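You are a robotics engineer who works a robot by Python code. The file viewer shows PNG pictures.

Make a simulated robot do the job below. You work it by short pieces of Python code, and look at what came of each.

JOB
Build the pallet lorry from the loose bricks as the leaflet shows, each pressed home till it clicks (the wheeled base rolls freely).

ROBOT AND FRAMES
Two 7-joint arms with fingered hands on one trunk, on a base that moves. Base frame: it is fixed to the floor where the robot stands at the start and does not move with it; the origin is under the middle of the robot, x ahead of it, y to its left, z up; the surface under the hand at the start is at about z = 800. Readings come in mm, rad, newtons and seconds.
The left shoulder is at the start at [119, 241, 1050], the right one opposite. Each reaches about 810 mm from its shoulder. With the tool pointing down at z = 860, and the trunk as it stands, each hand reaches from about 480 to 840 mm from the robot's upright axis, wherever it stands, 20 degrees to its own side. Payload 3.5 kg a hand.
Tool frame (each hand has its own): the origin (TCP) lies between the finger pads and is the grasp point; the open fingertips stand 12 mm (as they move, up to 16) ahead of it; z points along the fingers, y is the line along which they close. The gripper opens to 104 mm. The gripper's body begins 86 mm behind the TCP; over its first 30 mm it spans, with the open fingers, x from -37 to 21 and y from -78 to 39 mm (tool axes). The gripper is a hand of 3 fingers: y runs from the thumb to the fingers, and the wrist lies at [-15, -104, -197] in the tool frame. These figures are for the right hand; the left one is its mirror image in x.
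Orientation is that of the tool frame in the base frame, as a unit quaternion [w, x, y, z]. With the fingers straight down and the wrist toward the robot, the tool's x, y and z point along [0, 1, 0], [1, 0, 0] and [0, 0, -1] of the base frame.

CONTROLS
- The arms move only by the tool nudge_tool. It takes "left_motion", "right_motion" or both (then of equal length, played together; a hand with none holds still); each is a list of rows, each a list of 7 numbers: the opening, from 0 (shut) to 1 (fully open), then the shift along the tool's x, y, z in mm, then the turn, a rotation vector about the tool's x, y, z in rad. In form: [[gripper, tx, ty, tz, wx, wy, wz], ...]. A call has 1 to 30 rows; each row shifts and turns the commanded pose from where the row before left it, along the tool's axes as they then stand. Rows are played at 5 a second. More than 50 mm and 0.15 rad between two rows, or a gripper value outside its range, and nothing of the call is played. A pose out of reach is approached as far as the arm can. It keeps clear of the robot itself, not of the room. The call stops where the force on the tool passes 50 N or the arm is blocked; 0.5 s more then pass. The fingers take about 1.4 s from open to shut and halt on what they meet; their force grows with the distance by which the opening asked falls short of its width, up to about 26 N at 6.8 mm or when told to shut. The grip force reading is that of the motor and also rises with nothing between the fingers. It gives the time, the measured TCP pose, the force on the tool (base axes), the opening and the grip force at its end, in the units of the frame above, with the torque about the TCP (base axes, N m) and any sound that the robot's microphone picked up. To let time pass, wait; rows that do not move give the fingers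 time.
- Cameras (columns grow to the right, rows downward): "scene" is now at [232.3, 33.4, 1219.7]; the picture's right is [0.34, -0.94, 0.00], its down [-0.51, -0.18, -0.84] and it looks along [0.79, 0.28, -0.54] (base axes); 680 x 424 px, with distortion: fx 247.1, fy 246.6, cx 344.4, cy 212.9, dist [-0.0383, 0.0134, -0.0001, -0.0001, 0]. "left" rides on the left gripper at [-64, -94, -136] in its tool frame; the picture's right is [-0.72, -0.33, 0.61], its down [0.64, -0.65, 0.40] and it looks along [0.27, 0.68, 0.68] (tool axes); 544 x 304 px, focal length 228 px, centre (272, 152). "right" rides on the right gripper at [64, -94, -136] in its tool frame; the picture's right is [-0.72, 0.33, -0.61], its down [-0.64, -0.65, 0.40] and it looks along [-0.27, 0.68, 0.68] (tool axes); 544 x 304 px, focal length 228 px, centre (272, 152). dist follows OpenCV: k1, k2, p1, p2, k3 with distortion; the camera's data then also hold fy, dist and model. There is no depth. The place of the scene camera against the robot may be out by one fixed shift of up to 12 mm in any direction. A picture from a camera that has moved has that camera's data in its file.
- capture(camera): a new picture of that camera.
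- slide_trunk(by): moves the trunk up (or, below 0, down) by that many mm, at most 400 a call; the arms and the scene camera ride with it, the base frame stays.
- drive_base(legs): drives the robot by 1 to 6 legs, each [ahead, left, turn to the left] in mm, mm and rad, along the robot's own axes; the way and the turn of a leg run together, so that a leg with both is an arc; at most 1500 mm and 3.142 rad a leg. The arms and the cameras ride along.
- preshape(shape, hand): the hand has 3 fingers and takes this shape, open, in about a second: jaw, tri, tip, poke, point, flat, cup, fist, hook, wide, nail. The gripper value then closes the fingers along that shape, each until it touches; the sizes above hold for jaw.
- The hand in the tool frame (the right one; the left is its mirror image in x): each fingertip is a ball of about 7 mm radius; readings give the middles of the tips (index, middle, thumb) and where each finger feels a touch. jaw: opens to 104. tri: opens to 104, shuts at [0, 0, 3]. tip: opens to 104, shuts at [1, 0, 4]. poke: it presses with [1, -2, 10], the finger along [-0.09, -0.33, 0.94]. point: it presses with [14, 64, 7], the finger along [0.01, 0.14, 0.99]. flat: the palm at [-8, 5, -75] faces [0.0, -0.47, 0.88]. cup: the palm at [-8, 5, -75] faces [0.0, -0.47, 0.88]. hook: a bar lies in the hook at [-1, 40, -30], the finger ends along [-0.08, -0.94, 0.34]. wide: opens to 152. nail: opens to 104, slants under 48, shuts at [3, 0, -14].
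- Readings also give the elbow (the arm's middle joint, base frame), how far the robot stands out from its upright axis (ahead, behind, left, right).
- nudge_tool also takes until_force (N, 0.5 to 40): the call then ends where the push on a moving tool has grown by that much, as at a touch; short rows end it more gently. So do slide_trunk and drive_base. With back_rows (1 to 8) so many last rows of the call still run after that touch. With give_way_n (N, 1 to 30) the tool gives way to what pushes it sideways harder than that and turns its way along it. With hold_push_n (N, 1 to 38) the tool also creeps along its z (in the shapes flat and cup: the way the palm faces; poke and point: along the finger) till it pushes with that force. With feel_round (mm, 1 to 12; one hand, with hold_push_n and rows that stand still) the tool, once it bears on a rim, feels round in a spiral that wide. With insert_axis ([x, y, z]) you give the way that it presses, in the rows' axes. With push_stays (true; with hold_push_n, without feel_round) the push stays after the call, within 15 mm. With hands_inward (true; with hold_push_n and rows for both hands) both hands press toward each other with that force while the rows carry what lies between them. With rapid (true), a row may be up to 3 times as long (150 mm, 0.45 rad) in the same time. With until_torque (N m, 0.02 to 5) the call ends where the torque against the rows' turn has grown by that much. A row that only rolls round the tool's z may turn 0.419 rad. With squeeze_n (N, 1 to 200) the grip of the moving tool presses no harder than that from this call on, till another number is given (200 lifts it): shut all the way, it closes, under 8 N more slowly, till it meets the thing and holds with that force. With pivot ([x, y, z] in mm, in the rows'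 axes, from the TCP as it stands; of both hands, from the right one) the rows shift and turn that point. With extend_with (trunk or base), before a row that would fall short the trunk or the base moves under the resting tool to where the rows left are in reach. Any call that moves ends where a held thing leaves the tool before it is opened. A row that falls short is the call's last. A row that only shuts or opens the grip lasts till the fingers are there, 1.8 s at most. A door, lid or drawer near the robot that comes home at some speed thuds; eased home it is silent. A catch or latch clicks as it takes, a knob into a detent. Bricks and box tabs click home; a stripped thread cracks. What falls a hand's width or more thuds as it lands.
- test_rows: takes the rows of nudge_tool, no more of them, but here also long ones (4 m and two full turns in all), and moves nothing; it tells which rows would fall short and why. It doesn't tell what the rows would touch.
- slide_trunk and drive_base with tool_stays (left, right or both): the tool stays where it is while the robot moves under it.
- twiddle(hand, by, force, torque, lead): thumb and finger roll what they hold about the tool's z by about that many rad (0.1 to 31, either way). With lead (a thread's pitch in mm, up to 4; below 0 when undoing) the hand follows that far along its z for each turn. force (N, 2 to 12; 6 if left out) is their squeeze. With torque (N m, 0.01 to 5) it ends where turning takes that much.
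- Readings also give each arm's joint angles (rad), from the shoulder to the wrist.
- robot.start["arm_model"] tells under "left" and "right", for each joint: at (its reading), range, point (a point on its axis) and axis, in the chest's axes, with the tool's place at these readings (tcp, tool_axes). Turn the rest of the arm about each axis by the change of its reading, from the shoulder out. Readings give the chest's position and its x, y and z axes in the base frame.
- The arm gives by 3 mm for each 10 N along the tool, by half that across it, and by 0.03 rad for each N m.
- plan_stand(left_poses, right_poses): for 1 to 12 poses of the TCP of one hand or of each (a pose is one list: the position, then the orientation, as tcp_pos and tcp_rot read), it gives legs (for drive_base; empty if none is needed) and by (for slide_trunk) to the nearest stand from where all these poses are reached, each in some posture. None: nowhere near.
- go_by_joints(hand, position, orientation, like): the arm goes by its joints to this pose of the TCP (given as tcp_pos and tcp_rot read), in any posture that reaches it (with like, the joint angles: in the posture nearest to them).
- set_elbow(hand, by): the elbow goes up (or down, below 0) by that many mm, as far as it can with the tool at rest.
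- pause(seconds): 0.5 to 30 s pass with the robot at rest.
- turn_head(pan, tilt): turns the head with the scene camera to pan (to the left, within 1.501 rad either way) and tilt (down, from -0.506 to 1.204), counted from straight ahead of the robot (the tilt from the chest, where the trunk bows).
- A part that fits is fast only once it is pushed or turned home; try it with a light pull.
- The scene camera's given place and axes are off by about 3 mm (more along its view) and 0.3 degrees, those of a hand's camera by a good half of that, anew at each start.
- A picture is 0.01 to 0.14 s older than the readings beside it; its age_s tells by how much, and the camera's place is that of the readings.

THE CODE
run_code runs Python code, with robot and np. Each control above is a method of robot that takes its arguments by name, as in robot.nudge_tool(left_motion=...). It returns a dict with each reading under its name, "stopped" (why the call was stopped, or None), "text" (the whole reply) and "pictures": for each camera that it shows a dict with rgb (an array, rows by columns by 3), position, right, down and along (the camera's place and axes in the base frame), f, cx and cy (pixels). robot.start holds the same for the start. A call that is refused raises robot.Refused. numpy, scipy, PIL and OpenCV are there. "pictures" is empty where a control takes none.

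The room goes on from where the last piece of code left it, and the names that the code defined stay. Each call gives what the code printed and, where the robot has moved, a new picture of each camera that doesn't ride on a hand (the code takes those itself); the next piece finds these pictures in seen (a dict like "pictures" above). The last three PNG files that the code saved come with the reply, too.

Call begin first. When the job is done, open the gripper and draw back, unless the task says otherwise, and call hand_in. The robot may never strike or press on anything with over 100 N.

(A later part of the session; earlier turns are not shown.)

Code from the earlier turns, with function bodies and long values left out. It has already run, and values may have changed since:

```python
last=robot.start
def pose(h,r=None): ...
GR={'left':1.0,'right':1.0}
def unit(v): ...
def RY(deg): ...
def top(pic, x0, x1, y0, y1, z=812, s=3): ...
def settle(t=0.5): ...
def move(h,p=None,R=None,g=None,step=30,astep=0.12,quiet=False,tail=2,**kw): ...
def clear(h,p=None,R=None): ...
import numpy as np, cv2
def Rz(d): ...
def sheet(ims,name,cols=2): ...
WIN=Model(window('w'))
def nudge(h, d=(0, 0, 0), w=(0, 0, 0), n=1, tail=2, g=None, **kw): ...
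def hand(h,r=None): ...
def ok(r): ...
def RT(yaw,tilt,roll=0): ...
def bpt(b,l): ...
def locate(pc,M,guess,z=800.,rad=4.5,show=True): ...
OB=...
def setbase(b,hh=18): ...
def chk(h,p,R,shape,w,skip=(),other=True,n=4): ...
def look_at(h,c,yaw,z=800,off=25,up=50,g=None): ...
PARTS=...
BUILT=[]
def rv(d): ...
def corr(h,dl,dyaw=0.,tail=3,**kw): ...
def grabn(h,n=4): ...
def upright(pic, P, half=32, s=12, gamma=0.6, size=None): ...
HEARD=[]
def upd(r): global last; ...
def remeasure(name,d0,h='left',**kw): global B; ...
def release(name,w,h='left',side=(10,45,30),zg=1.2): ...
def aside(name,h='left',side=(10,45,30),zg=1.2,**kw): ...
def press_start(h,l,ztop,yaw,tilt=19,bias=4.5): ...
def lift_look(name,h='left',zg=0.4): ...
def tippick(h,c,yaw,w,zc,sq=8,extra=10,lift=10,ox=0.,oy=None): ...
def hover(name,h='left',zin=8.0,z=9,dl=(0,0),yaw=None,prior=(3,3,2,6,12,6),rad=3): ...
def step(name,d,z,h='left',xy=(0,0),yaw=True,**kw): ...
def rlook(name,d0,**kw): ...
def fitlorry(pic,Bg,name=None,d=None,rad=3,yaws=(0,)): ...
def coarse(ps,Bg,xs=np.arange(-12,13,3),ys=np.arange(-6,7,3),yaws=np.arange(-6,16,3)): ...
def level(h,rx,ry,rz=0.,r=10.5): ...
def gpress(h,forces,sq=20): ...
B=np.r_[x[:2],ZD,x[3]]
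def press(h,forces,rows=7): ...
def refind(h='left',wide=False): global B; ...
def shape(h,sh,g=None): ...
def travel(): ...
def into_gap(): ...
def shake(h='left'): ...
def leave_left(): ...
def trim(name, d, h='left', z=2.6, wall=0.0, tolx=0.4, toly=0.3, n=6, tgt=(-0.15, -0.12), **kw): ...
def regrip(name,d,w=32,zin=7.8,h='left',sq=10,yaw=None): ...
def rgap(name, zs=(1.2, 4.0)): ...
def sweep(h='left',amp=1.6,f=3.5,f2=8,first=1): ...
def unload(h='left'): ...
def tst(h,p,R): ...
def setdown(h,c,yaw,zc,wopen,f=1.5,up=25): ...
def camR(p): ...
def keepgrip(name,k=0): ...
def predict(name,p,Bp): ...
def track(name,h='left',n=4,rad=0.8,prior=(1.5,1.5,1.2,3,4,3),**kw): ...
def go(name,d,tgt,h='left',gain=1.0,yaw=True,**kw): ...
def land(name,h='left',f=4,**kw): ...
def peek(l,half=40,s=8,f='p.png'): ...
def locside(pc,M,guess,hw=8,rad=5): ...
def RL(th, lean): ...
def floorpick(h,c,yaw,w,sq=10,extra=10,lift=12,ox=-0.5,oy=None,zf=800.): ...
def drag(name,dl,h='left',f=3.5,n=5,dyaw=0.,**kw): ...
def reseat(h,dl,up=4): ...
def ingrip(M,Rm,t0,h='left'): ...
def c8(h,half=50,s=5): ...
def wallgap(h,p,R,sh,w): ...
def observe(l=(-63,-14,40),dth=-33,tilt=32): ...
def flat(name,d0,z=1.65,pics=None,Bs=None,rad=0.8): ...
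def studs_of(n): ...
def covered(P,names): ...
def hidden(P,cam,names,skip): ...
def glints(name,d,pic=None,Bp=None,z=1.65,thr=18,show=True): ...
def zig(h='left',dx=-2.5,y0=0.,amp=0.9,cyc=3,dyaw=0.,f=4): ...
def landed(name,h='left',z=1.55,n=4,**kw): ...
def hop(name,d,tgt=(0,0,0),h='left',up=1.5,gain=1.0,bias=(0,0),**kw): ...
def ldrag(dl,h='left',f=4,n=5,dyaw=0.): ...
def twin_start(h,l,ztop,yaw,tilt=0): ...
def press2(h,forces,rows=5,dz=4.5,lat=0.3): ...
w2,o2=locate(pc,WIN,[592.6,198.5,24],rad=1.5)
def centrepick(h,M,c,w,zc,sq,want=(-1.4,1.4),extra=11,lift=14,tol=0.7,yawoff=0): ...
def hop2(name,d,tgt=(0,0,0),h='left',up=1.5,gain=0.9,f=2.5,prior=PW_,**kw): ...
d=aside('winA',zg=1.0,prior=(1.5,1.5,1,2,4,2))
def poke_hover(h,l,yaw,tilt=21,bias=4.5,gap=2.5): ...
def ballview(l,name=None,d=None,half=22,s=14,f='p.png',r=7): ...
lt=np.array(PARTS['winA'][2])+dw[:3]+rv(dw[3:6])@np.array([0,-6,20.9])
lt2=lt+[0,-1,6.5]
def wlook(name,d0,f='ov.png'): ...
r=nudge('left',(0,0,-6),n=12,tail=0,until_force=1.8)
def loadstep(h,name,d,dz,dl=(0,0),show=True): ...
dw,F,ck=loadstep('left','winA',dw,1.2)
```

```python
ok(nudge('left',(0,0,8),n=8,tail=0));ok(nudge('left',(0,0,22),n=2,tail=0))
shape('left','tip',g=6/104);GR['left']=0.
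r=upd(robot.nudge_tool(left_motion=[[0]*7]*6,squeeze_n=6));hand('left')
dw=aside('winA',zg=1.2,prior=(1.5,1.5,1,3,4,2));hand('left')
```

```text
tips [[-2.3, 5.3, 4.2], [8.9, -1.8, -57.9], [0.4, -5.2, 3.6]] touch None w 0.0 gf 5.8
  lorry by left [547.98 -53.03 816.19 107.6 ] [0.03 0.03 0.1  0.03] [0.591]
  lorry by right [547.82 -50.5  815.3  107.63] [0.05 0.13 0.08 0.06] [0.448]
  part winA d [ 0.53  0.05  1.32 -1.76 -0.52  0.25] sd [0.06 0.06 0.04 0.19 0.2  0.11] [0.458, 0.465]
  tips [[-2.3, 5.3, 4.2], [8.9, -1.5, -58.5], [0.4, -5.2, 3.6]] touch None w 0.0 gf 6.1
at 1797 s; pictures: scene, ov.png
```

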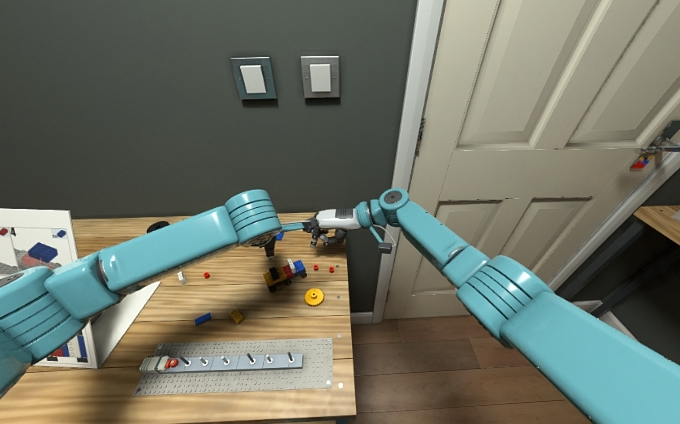

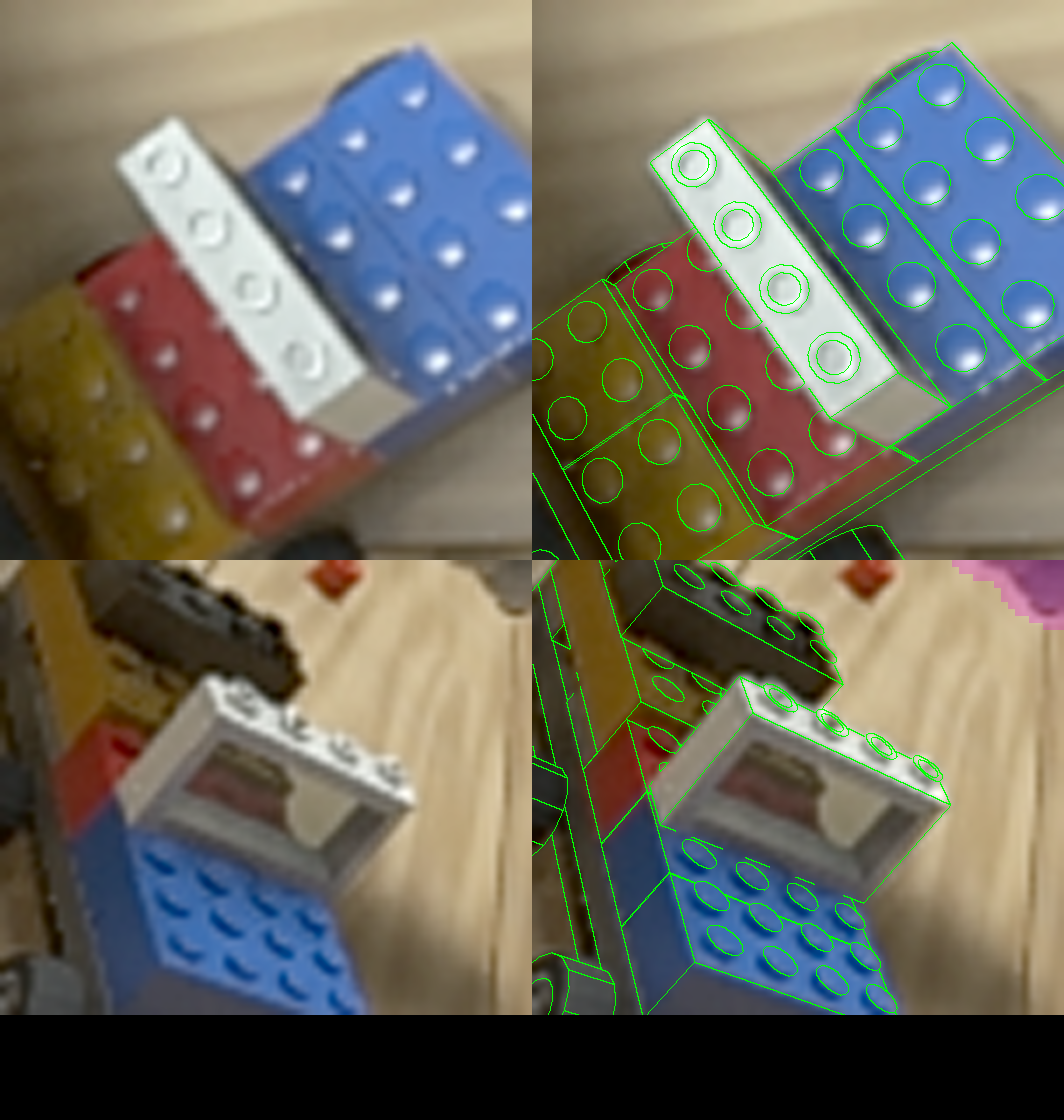

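```python
def twin_hover(h,l,yaw,tilt=0,gap=2.5,bias=None):
    T=np.array(last[h+'_fingertips']);c=(T[0]+T[2])/2
    if bias is None: bias=np.array([-1.4,2.0,0]) if h=='left' else np.zeros(3)
    R=RT(yaw,tilt);tp=np.r_[c[:2],12.]+bias
    P=bpt(B,(l[0],l[1],l[2]+gap))-R@tp
    m=chk(h,P,R,'tip',0,skip=('base','wheels'));assert m>5
    ok(move(h,P+[0,0,20],R,quiet=True,step=20));ok(move(h,P+[0,0,8],R,quiet=True,step=8,tail=3))
    e=P-pose(h)[0];ok(nudge(h,np.array([0,0,-8])+np.r_[e[:2],0]*0.5,n=4,tail=3,until_force=2.5));print(last[h+'_tcp_pos'],P);hand(h)
def twinview(l,name=None,d=None,half=26,s=12,f='p.png',sep=5.4):
    ims=[]
    for h in('left','right'):
        pc=grabn(h,3);Bp=fitlorry(pc,B,name,d)[0];P=bpt(Bp,l);print(h,Bp)
        a=upright(pc,P,half=half,s=s).copy();H,W=a.shape[:2]
        o=np.array(pc['position']);v=unit(P-o);ex=unit(np.cross(v,[0,0,1]));ey=np.cross(v,ex);print('  picture right =',np.round(Rz(Bp[3]).T@ex,2))
        for sg in(-1,1):
            q=Rz(Bp[3])@np.array([0,sg*sep,0]);cv2.circle(a,(int(W/2+s*q@ex),int(H/2+s*q@ey)),int(7*s),(0,255,0),1)
        ims.append(a)
    sheet(ims,f,2)
lt=np.array(PARTS['winA'][2])+dw[:3]+rv(dw[3:6])@np.array([0,-1,20.9]);print(lt)
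twin_hover('left',lt,B[3]-90+10)
twinview(lt+[0,0,2.5+8],'winA',dw)
```

```text
[-19.66  -0.31  31.84]
chk left [(58.2, 'ygear'), (59.3, 'otherhand'), (62.9, 'bush1'), (93.1, 'bush2')]
[551.9, -70.0, 863.7] [551.31 -70.55 862.64]
  tips [[-2.3, 5.3, 4.2], [8.9, -1.5, -58.5], [0.4, -5.2, 3.6]] touch None w 0.0 gf 7.0
left [548.47 -53.25 815.29 107.4 ]
  picture right = [-0.74 -0.67  0.  ]
right [547.82 -51.2  815.69 107.35]
  picture right = [-0.56 -0.83  0.  ]
at 1801 s; pictures: scene, p.png
```

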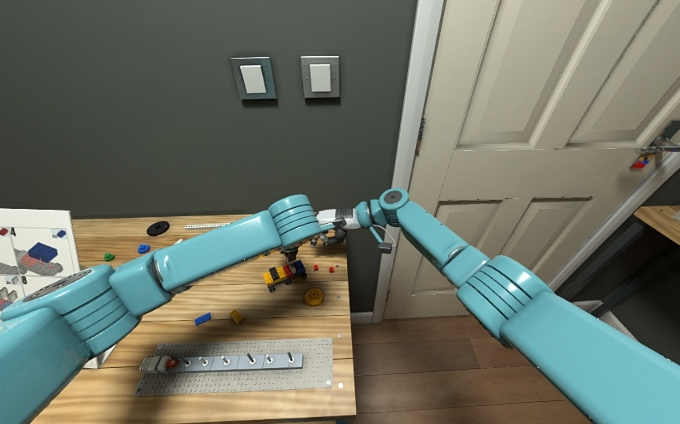

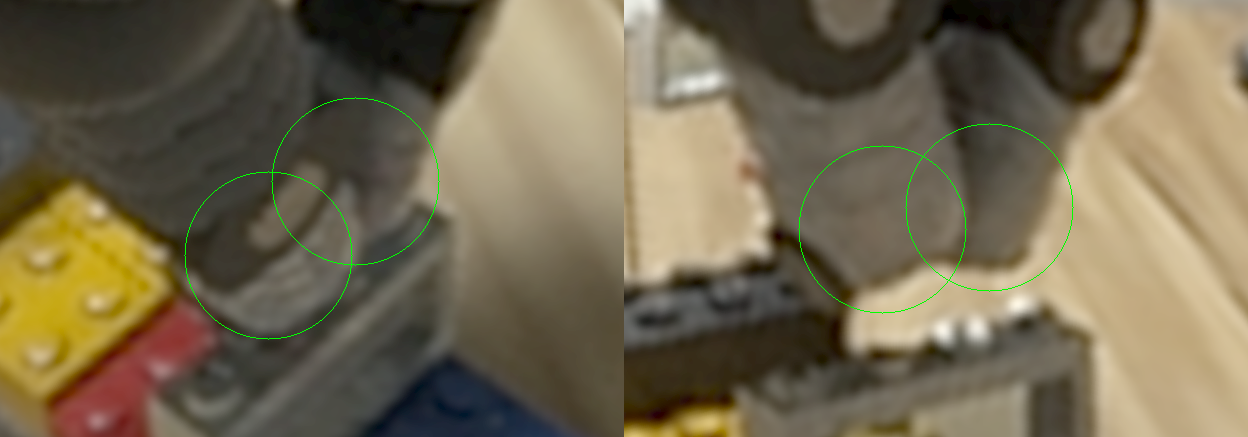

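```python
r=nudge('left',(0,0,-7),n=14,tail=0,until_force=1.8);settle();print(last['left_tcp_pos'],last['left_mean force']);hand('left')
dw,F,ck=loadstep('left','winA',dw,1.0)
twinview(np.array([-20,0,38.5]),'winA',dw)
```

```text
[550.5, -70.6, 858.6] [-0.06, -0.1, 0.59]
  tips [[-2.3, 5.3, 4.2], [8.9, -1.5, -58.5], [-0.2, -6.3, 2.9]] touch None w 0.0 gf 6.0
load [550.0, -70.7, 858.4] [-0.4  0.2  1.8] [-2.3, 5.3, 4.2] None None
  lorry by left [547.76 -53.52 815.59 107.37] [0.03 0.08 0.11 0.05] [0.457]
  lorry by right [547.93 -51.4  815.68 107.32] [0.04 0.15 0.08 0.06] [0.489]
  part winA d [ 0.67  0.11  0.94 -0.74  0.    1.66] sd [0.1  0.09 0.13 0.25 0.35 0.22] [0.417, 0.549]
left [547.76 -53.54 815.64 107.37]
  picture right = [-0.74 -0.67  0.  ]
right [547.93 -51.46 815.72 107.33]
  picture right = [-0.57 -0.82  0.  ]
at 1806 s; pictures: scene, ov.png, p.png
```

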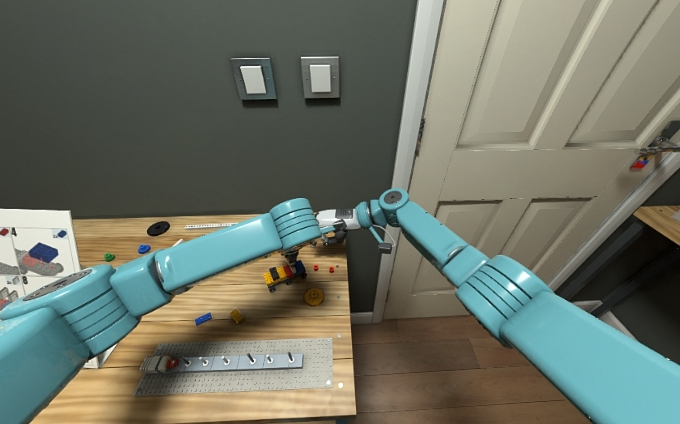

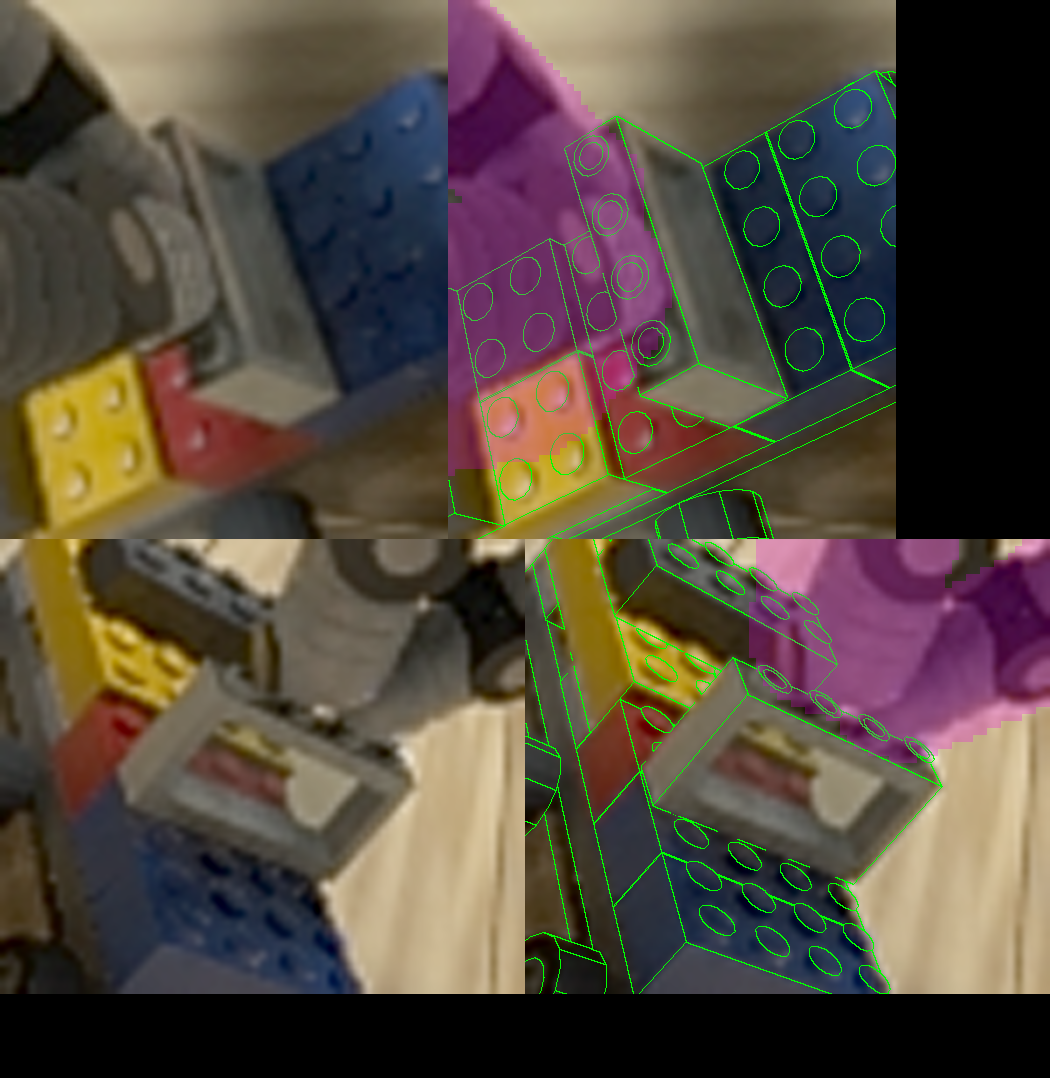

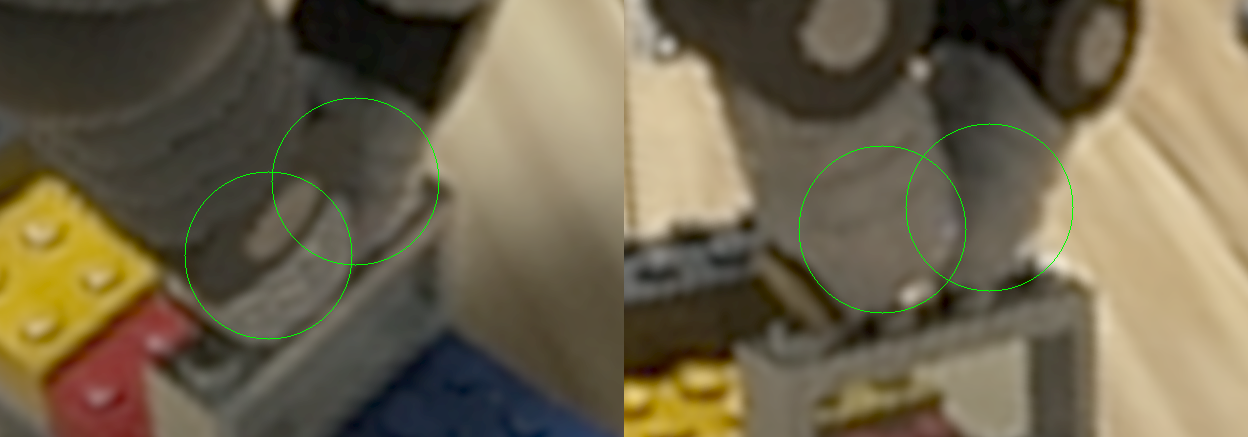

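```python
def loadloop(h,name,d,n=8,dz=1.0,fmax=22,lean=5):
    for i in range(n):
        d,F,ck=loadstep(h,name,d,dz)
        if ck or abs(d[4])>lean or F[2]>fmax or np.hypot(*F[:2])>max(2,0.3*F[2]): break
    return d,F,ck
dw,F,ck=loadloop('left','winA',dw,n=7,dz=1.0);print(ck)
```

```text
load [550.0, -70.7, 858.3] [-0.2 -0.   2.7] [-2.3, 5.3, 4.2] None None
  lorry by left [547.77 -53.66 815.71 107.39] [0.03 0.08 0.11 0.05] [0.453]
  lorry by right [547.9  -51.75 815.84 107.31] [0.04 0.15 0.08 0.06] [0.473]
  part winA d [ 0.79  0.08  0.82 -0.71 -0.2   1.65] sd [0.09 0.09 0.11 0.26 0.34 0.22] [0.412, 0.543]
load [552.2, -71.3, 858.1] [0.7 0.5 4.4] [-2.3, 4.1, 4.2] None None
  lorry by left [548.21 -55.51 815.29 107.46] [0.03 0.09 0.12 0.05] [0.458]
  lorry by right [548.18 -52.73 815.89 107.32] [0.04 0.15 0.08 0.06] [0.466]
  part winA d [ 0.64  0.17  0.86 -0.34  0.35  1.32] sd [0.1  0.1  0.13 0.27 0.33 0.23] [0.431, 0.535]
load [552.0, -71.0, 857.9] [ 0.1 -1.   6. ] [-2.3, 4.1, 4.2] None None
  lorry by left [548.05 -55.14 815.13 107.47] [0.03 0.09 0.12 0.05] [0.462]
  lorry by right [548.15 -52.71 815.98 107.28] [0.04 0.15 0.08 0.06] [0.486]
  part winA d [0.59 0.26 0.81 0.12 0.71 1.57] sd [0.1  0.1  0.13 0.27 0.36 0.23] [0.444, 0.542]
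load [551.9, -70.9, 857.8] [ 0.4 -1.2  7.7] [-2.3, 4.1, 4.2] None None
  lorry by left [548.02 -54.52 815.97 107.3 ] [0.03 0.09 0.12 0.05] [0.459]
  lorry by right [548.13 -52.05 815.62 107.35] [0.04 0.15 0.08 0.06] [0.481]
  part winA d [ 0.66  0.15  0.79 -0.12  0.51  1.35] sd [0.1  0.11 0.14 0.26 0.36 0.22] [0.438, 0.548]
load [552.2, -71.2, 857.6] [ 0.2 -0.5  7.4] [-2.3, 4.1, 4.2] None None
  lorry by left [548.35 -54.94 815.81 107.19] [0.04 0.08 0.12 0.05] [0.46]
  lorry by right [548.28 -52.52 815.6  107.36] [0.04 0.15 0.08 0.06] [0.481]
  part winA d [0.57 0.16 0.63 0.4  1.33 1.28] sd [0.1  0.1  0.14 0.25 0.34 0.22] [0.43, 0.532]
load [552.0, -70.4, 857.4] [-0.2 -0.5  9.3] [-2.3, 4.1, 4.2] None None
  lorry by left [548.79 -53.82 816.07 107.39] [0.03 0.08 0.12 0.05] [0.456]
  lorry by right [546.62 -52.34 816.14 107.33] [0.04 0.14 0.08 0.06] [0.483]
  part winA d [0.67 0.18 0.39 0.57 1.27 1.19] sd [0.1  0.11 0.15 0.28 0.37 0.22] [0.433, 0.554]
load [552.0, -70.3, 856.9] [ 0.2 -1.  10.4] [-2.3, 4.1, 4.2] None None
  lorry by left [547.77 -51.85 815.64 107.37] [0.03 0.08 0.11 0.05] [0.447]
  lorry by right [546.   -50.24 816.04 107.38] [0.04 0.15 0.08 0.06] [0.476]
  part winA d [ 0.77  0.15  0.15  0.86 -4.04  1.8 ] sd [0.11 0.1  0.13 0.27 0.36 0.2 ] [0.432, 0.509]
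False
at 1815 s; pictures: scene, ov.png
```

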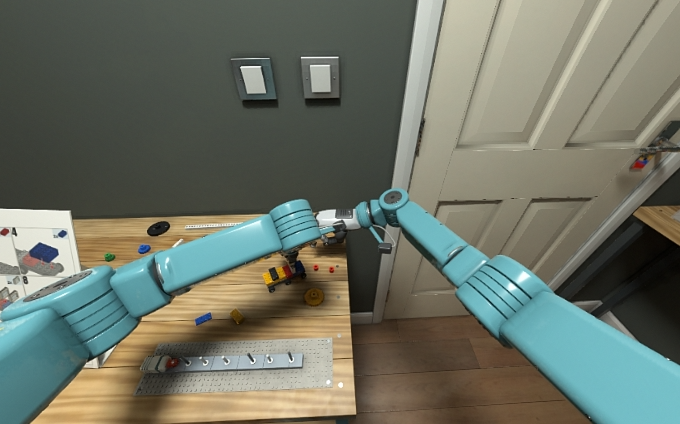

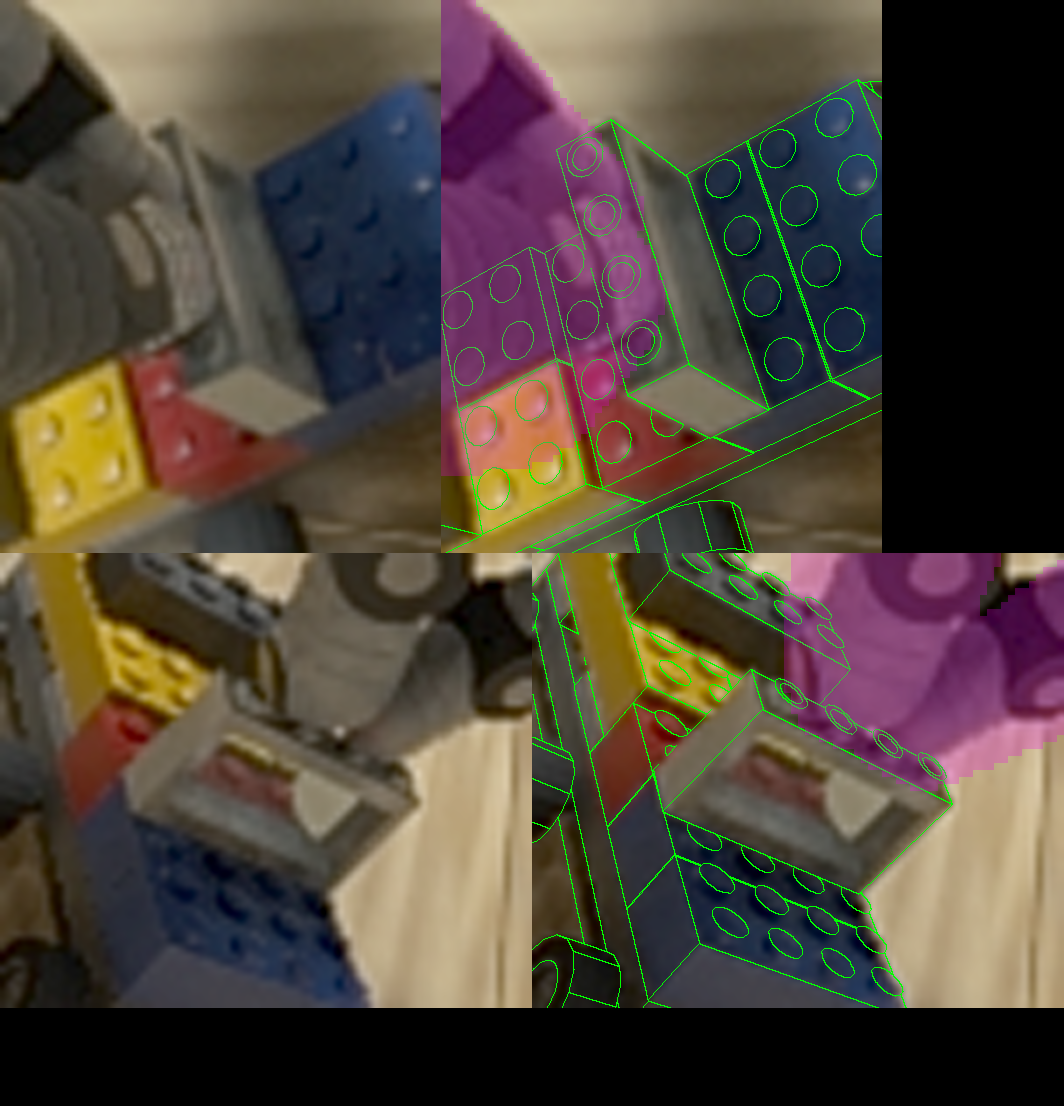

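```python
dw,F,ck=loadloop('left','winA',dw,n=6,dz=1.0,lean=5.5);print(ck)
```

```text
load [552.0, -70.4, 856.9] [ 0.1 -1.3 10.7] [-2.3, 4.1, 4.2] None None
  lorry by left [547.76 -51.94 815.67 107.33] [0.03 0.08 0.11 0.05] [0.444]
  lorry by right [546.04 -49.9  815.85 107.41] [0.04 0.15 0.08 0.05] [0.48]
  part winA d [ 1.03 -0.08  0.01  0.55 -4.98  1.61] sd [0.1  0.09 0.12 0.27 0.37 0.21] [0.434, 0.505]
load [552.4, -70.8, 856.0] [-0.1 -0.8 12.9] [-2.3, 4.1, 4.2] None None
  lorry by left [547.85 -52.29 815.11 107.26] [0.03 0.09 0.11 0.05] [0.451]
  lorry by right [546.13 -50.79 816.18 107.34] [0.04 0.15 0.08 0.06] [0.491]
  part winA d [ 0.94  0.01  0.25  0.26 -5.23  1.81] sd [0.12 0.11 0.18 0.32 0.41 0.25] [0.446, 0.505]
load [552.5, -71.2, 855.9] [ 0.1 -0.4 14.9] [-2.3, 4.1, 4.2] [[-1.4, 4.3, 7.4], None, None] None
  lorry by left [548.19 -52.88 815.4  107.27] [0.03 0.09 0.13 0.05] [0.454]
  lorry by right [546.   -51.06 815.9  107.35] [0.04 0.16 0.08 0.06] [0.489]
  part winA d [ 0.74  0.06  0.16  0.06 -4.22  1.42] sd [0.11 0.11 0.16 0.3  0.41 0.22] [0.444, 0.51]
   !!! 1820.3 heard: click
load [552.1, -70.8, 856.7] [ 0.2  0.3 16.8] [-2.3, 4.1, 4.2] [[-2.4, 3.9, 7.8], None, None] None
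  lorry by left [548.11 -53.54 815.79 107.33] [0.03 0.08 0.11 0.05] [0.457]
  lorry by right [546.31 -51.98 815.88 107.34] [0.04 0.16 0.08 0.06] [0.495]
  part winA d [ 0.95 -0.08 -0.16 -0.1  -2.24  1.98] sd [0.1  0.09 0.12 0.29 0.39 0.25] [0.466, 0.529]
True
at 1820 s; pictures: scene, ov.png
```

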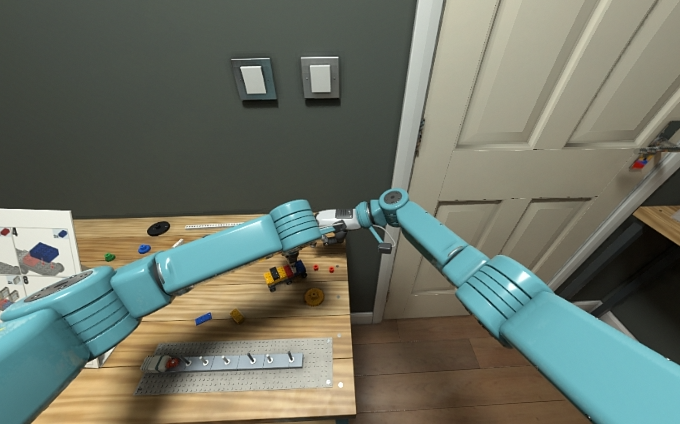

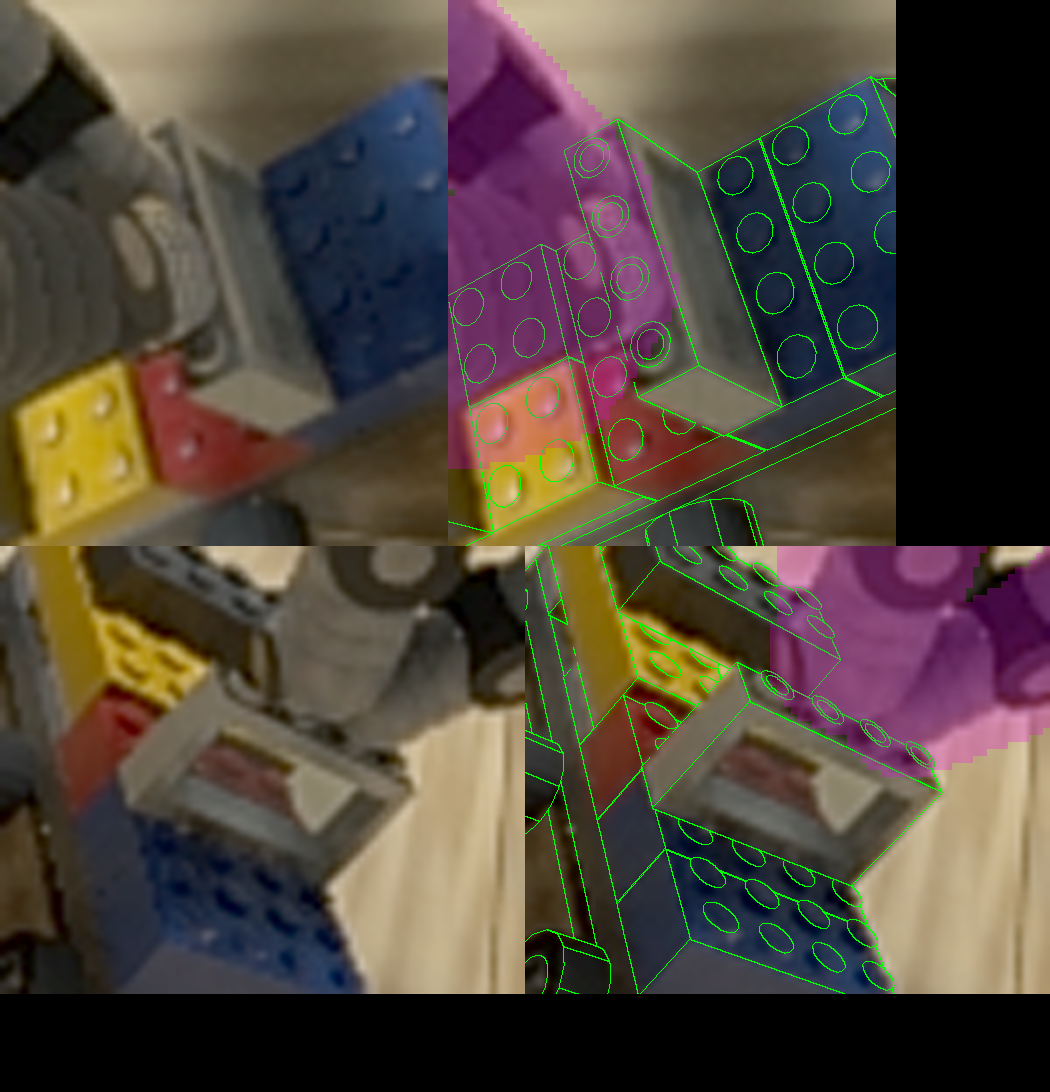

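```python
import inspect
d=lift_look('winA',zg=0)
peek((-20,0,14),half=36,s=9,f='p.png')
```

```text
lorry by left [548.84 -52.74 816.39 107.6 ] [0.03 0.02 0.08 0.03] [0.567]
  lorry by right [547.04 -50.04 816.14 107.64] [0.05 0.15 0.08 0.06] [0.456]
  part winA d [ 0.45  0.14  0.27 -0.28 -1.39  0.32] sd [0.07 0.06 0.04 0.19 0.22 0.12] [0.467, 0.473]
at 1824 s; pictures: scene, ov.png, p.png
```

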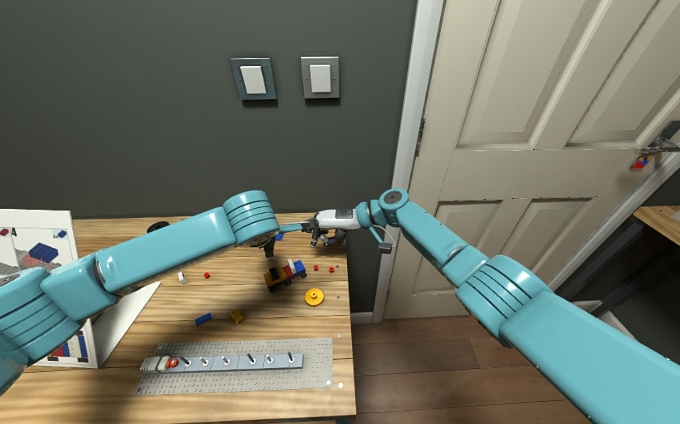

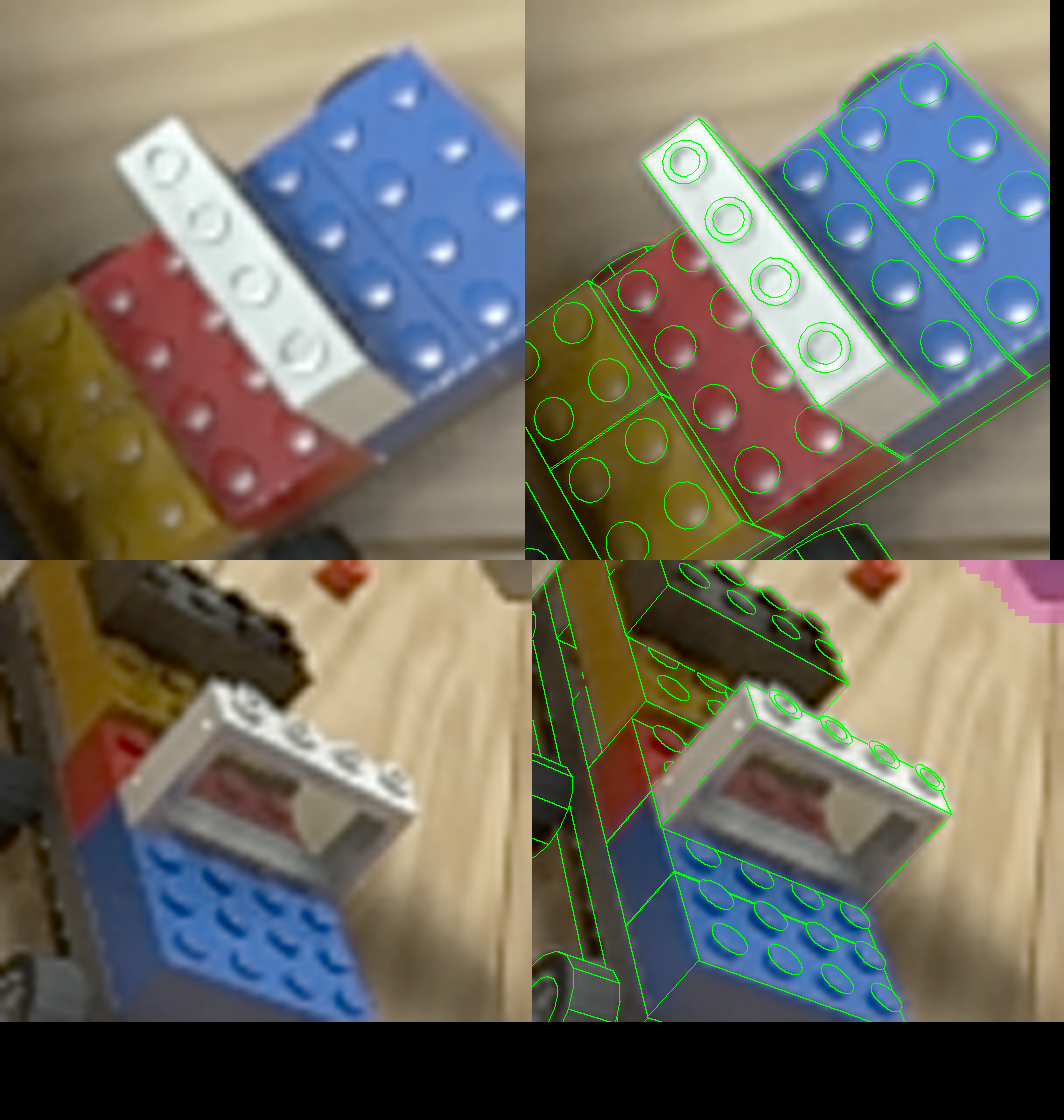

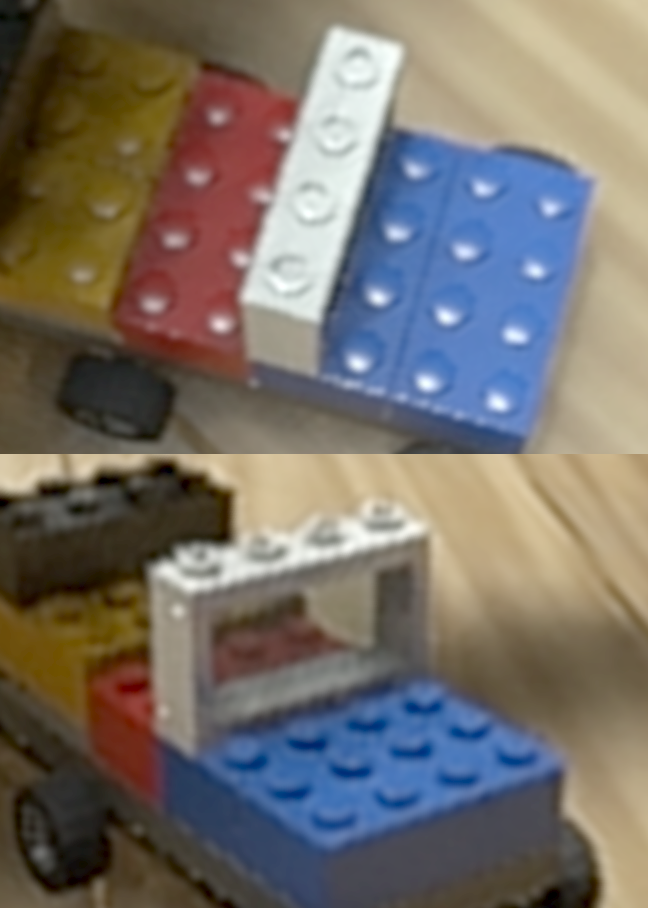

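```python
BUILT.append('winA');setbase(B,hh=16.3+31)
print(w2)
for th in (114,105,100):
    tst('left',(w2[0],w2[1],817),RY(th)); clear('left',(w2[0],w2[1],817),RY(th)); chk('left',(w2[0],w2[1],817),RY(th),'tip',22,skip=('win2',))
for th in (24,35):
    tst('left',(w2[0],w2[1],817),RY(th)); clear('left',(w2[0],w2[1],817),RY(th)); chk('left',(w2[0],w2[1],817),RY(th),'tip',43,skip=('win2',))
```

```text
[592.48 197.48  23.9 ]
left [592. 197. 817.] every row is in reach | left fingertips at the last pose, as now bent (base frame): [[593.0, 202.0, 814.0], [585.0, 192.0, 877.0], [595.0, 192.0, 815.0]]
left (wall,leaflet) {'tcp': (262, 177), 'wrist': (217, 187), 'cam': (157, 217), 'fore': (308, 129), 'elbow': (489, 163)}
chk left [(21.0, 'bush3'), (75.7, 'ggear'), (115.2, 'beige'), (117.6, 'bplate')]
left [592. 197. 817.] every row is in reach | left fingertips at the last pose, as now bent (base frame): [[594.0, 202.0, 813.0], [585.0, 193.0, 876.0], [595.0, 191.0, 814.0]]
left (wall,leaflet) {'tcp': (262, 177), 'wrist': (233, 185), 'cam': (165, 219), 'fore': (318, 131), 'elbow': (489, 163)}
chk left [(19.7, 'bush3'), (80.1, 'ggear'), (116.6, 'beige'), (118.2, 'bplate')]
left [592. 197. 817.] every row is in reach | left fingertips at the last pose, as now bent (base frame): [[594.0, 202.0, 814.0], [584.0, 194.0, 876.0], [594.0, 191.0, 815.0]]
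left (wall,leaflet) {'tcp': (262, 177), 'wrist': (242, 183), 'cam': (170, 220), 'fore': (324, 132), 'elbow': (489, 163)}
chk left [(19.3, 'bush3'), (82.6, 'ggear'), (116.0, 'bplate'), (117.5, 'beige')]
left [592. 197. 817.] every row is in reach | left fingertips at the last pose, as now bent (base frame): [[598.0, 197.0, 814.0], [587.0, 205.0, 877.0], [588.0, 195.0, 815.0]]
left (wall,leaflet) {'tcp': (262, 177), 'wrist': (357, 106), 'cam': (305, 178), 'fore': (401, 111), 'elbow': (489, 163)}
chk left [(35.4, 'bush3'), (56.8, 'ggear'), (82.0, 'bplate'), (85.1, 'slope')]
left [592. 197. 817.] every row is in reach | left fingertips at the last pose, as now bent (base frame): [[598.0, 198.0, 814.0], [586.0, 203.0, 877.0], [588.0, 194.0, 815.0]]
left (wall,leaflet) {'tcp': (262, 177), 'wrist': (347, 122), 'cam': (284, 190), 'fore': (394, 118), 'elbow': (489, 163)}
chk left [(29.9, 'bush3'), (62.8, 'ggear'), (83.1, 'bplate'), (85.6, 'slope')]
at 1824 s; pictures: scene
```

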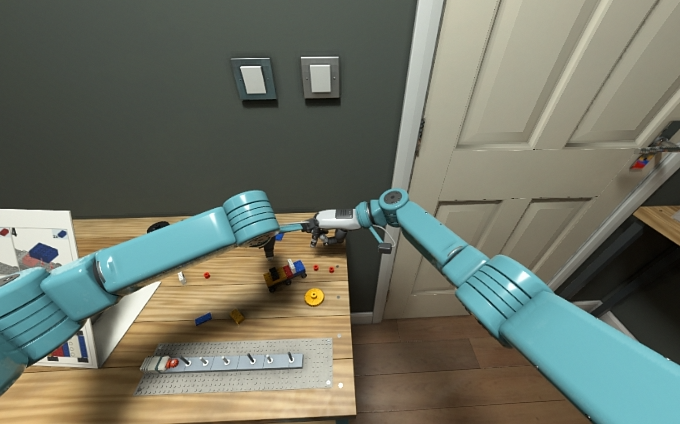

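```python
ok(move('left',(575,40,900),RY(70),quiet=True));clear('left');print(last['left_elbow'])
ok(move('left',(585,110,885),RY(100),quiet=True));clear('left');print(last['left_elbow'])
ok(move('left',(590,150,875),RY(112),quiet=True));clear('left');print(last['left_elbow'],last['left_joint angles'])
```

```text
left (wall,leaflet) {'tcp': (253, 259), 'wrist': (288, 318), 'cam': (208, 338), 'fore': (345, 247), 'elbow': (460, 178)}
[390.5, 189.9, 1107.2]
left (wall,leaflet) {'tcp': (257, 203), 'wrist': (236, 257), 'cam': (165, 261), 'fore': (310, 193), 'elbow': (459, 174)}
[394.3, 204.4, 1122.0]
left (wall,leaflet) {'tcp': (257, 179), 'wrist': (215, 222), 'cam': (153, 227), 'fore': (297, 162), 'elbow': (461, 177)}
[393.1, 207.8, 1128.9] [1.62, 0.457, -1.7, 1.019, 1.281, -1.95, 2.646]
at 1828 s; pictures: scene
```

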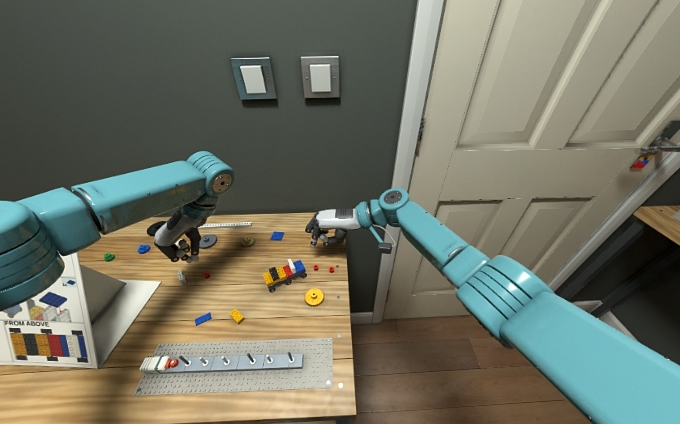

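```python
nudge('left',g=24/104,tail=3,squeeze_n=6)
pc=look_at('left',w2[:2],113,z=819,off=20,up=38)
print(last['left_elbow'],last['left_joint angles'])
pc=grabn('left',3)
x,ov=locate(pc,WIN,w2,rad=4.5)
sheet([ov,np.clip(pc['rgb'],0,255).astype(np.uint8)],'ov.png',1)
```

```text
left (wall,leaflet) {'tcp': (279, 152), 'wrist': (235, 182), 'cam': (174, 195), 'fore': (317, 126), 'elbow': (480, 179)}
[378.9, 240.5, 1120.7] [1.585, 0.59, -1.691, 1.148, 1.262, -1.92, 2.683]
loc [593.26 198.77  23.84] [0.09 0.07 0.38] [0.668]
at 1831 s; pictures: scene, ov.png
```

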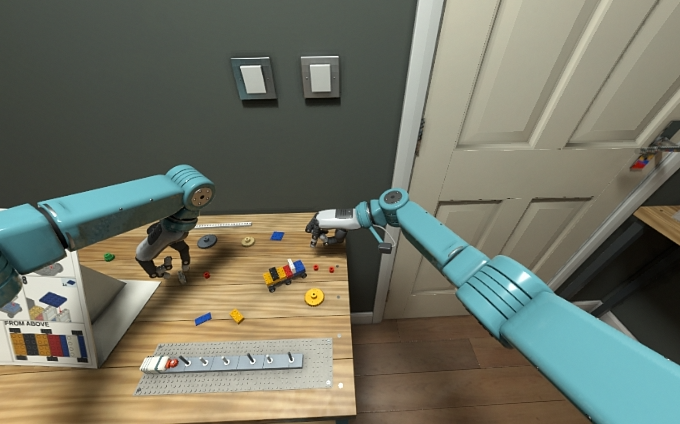

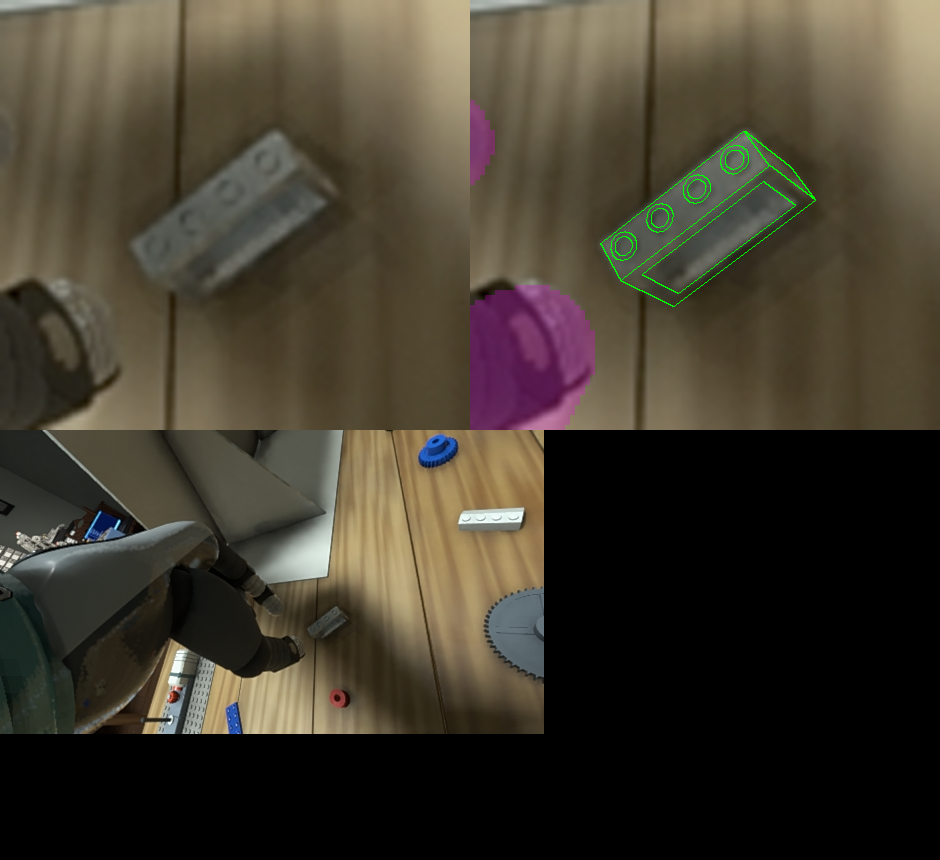

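```python
w2=x.copy()
def ray(pic,u,v,z):
    dd=np.array(pic['along'])+np.array(pic['right'])*(u-pic['cx'])/pic['f']+np.array(pic['down'])*(v-pic['cy'])/pic['f']
    o=np.array(pic['position']);return o+dd*(z-o[2])/dd[2]
print(ray(pc,492,89,806))
a=top(pc,680,770,200,290,z=809,s=7)
sheet([np.clip(a,0,255).astype(np.uint8)],'p.png',1)
r=tippick('left',w2[:2],w2[2]+90,8,813.5,sq=5,extra=14,lift=12)
sheet([c8('left')],'ov.png',1)
```

```text
[722.86 244.97 806.  ]
at [593.9, 197.1, 817.2] want [593.7  197.76 816.9 ]
shut [593.8, 197.2, 817.3] [0.3, -0.3, -0.7] None
  tips [[-2.2, 2.6, 4.0], [8.4, -2.8, -53.9], [0.0, -10.7, 4.6]] touch [[-2.3, -0.3, -2.6], None, [-1.0, -7.9, -2.6]] w 0.0 gf 4.9
lift [593.6, 197.1, 829.5] None
  tips [[-2.2, 2.6, 4.0], [8.7, -2.0, -56.9], [0.0, -10.7, 4.6]] touch [[-2.2, -0.1, -3.1], None, [-1.4, -7.9, -3.1]] w 0.0 gf 5.0
at 1838 s; pictures: scene, p.png, ov.png
```

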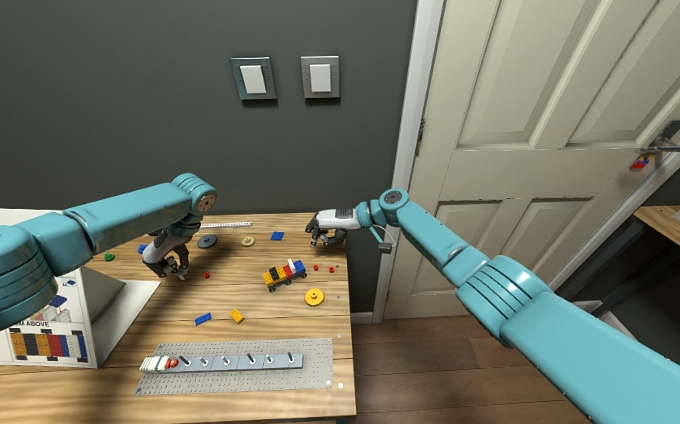

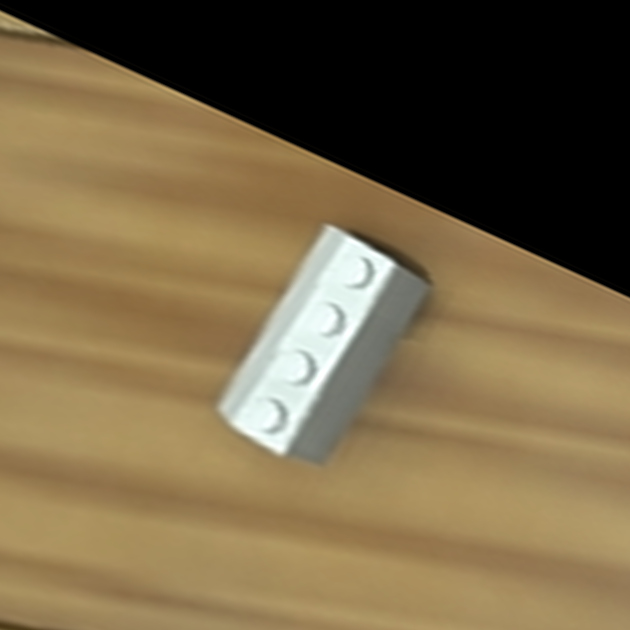

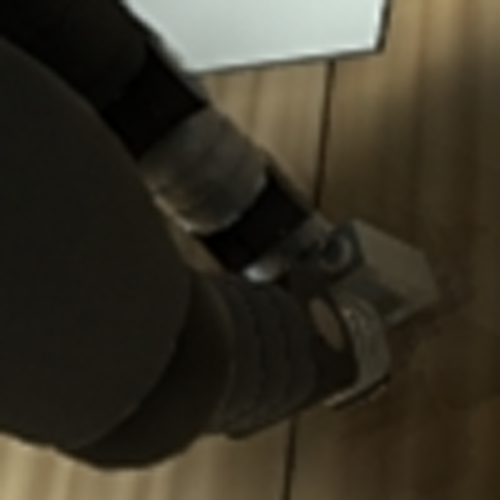

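```python
pc_slope=pc
ok(nudge('left',(0,0,8),n=2,tail=0))
ok(move('left',(560,82,836),RY(80),step=12,astep=0.08,quiet=True));hand('left')
del OB['win2']
setdown('left',(560,82),80,816.6,24)
pc=look_at('left',(560,82),45,z=819,off=20,up=36,g=43/104)
pc=grabn('left',3)
x,ov=locate(pc,WIN,[560,82,-10],rad=4.5)
sheet([ov],'ov.png',1)
```

```text
tips [[-2.2, 2.6, 4.0], [8.7, -2.0, -56.9], [0.0, -10.4, 4.2]] touch [[-1.9, 0.6, -1.8], None, [-1.2, -7.0, -3.5]] w 0.0 gf 5.0
down [559.9, 82.1, 811.8] True
  tips [[-0.2, 19.2, 3.8], [9.1, -3.9, -47.1], [0.0, -19.5, 2.7]] touch [[-2.9, 21.2, 12.6], None, None] w 23.0 gf 0.1
left (wall,leaflet) {'tcp': (292, 212), 'wrist': (364, 246), 'cam': (294, 287), 'fore': (409, 189), 'elbow': (499, 197)}
loc [563.63  86.07 -15.08] [0.16 0.08 0.56] [0.649]
at 1850 s; pictures: scene, ov.png
```

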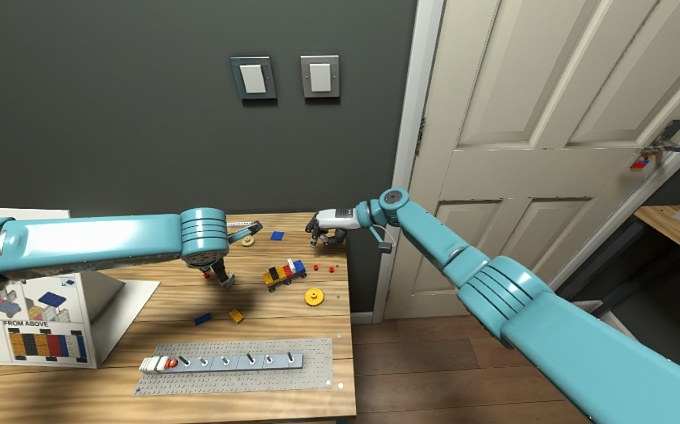

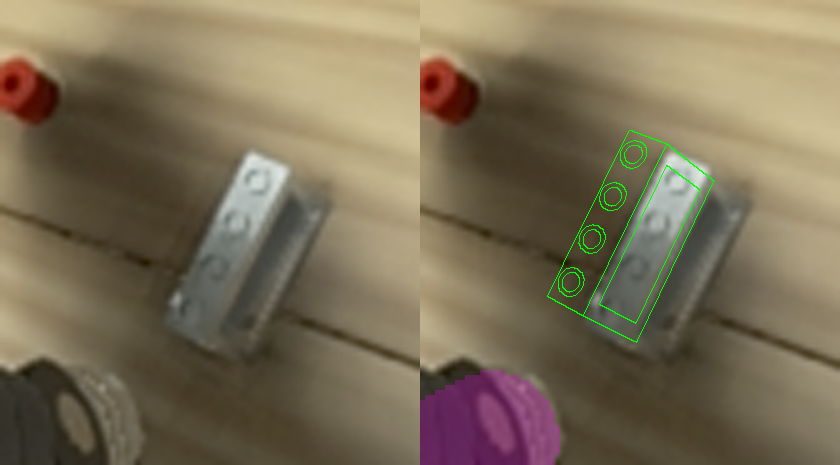

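```python
x,ov=locate(pc,WIN,[561,78,-15],rad=3.5)
sheet([ov],'ov.png',1)
```

```text
loc [560.18  77.75 -15.28] [0.1  0.07 0.4 ] [0.662]
at 1850 s; pictures: ov.png
```

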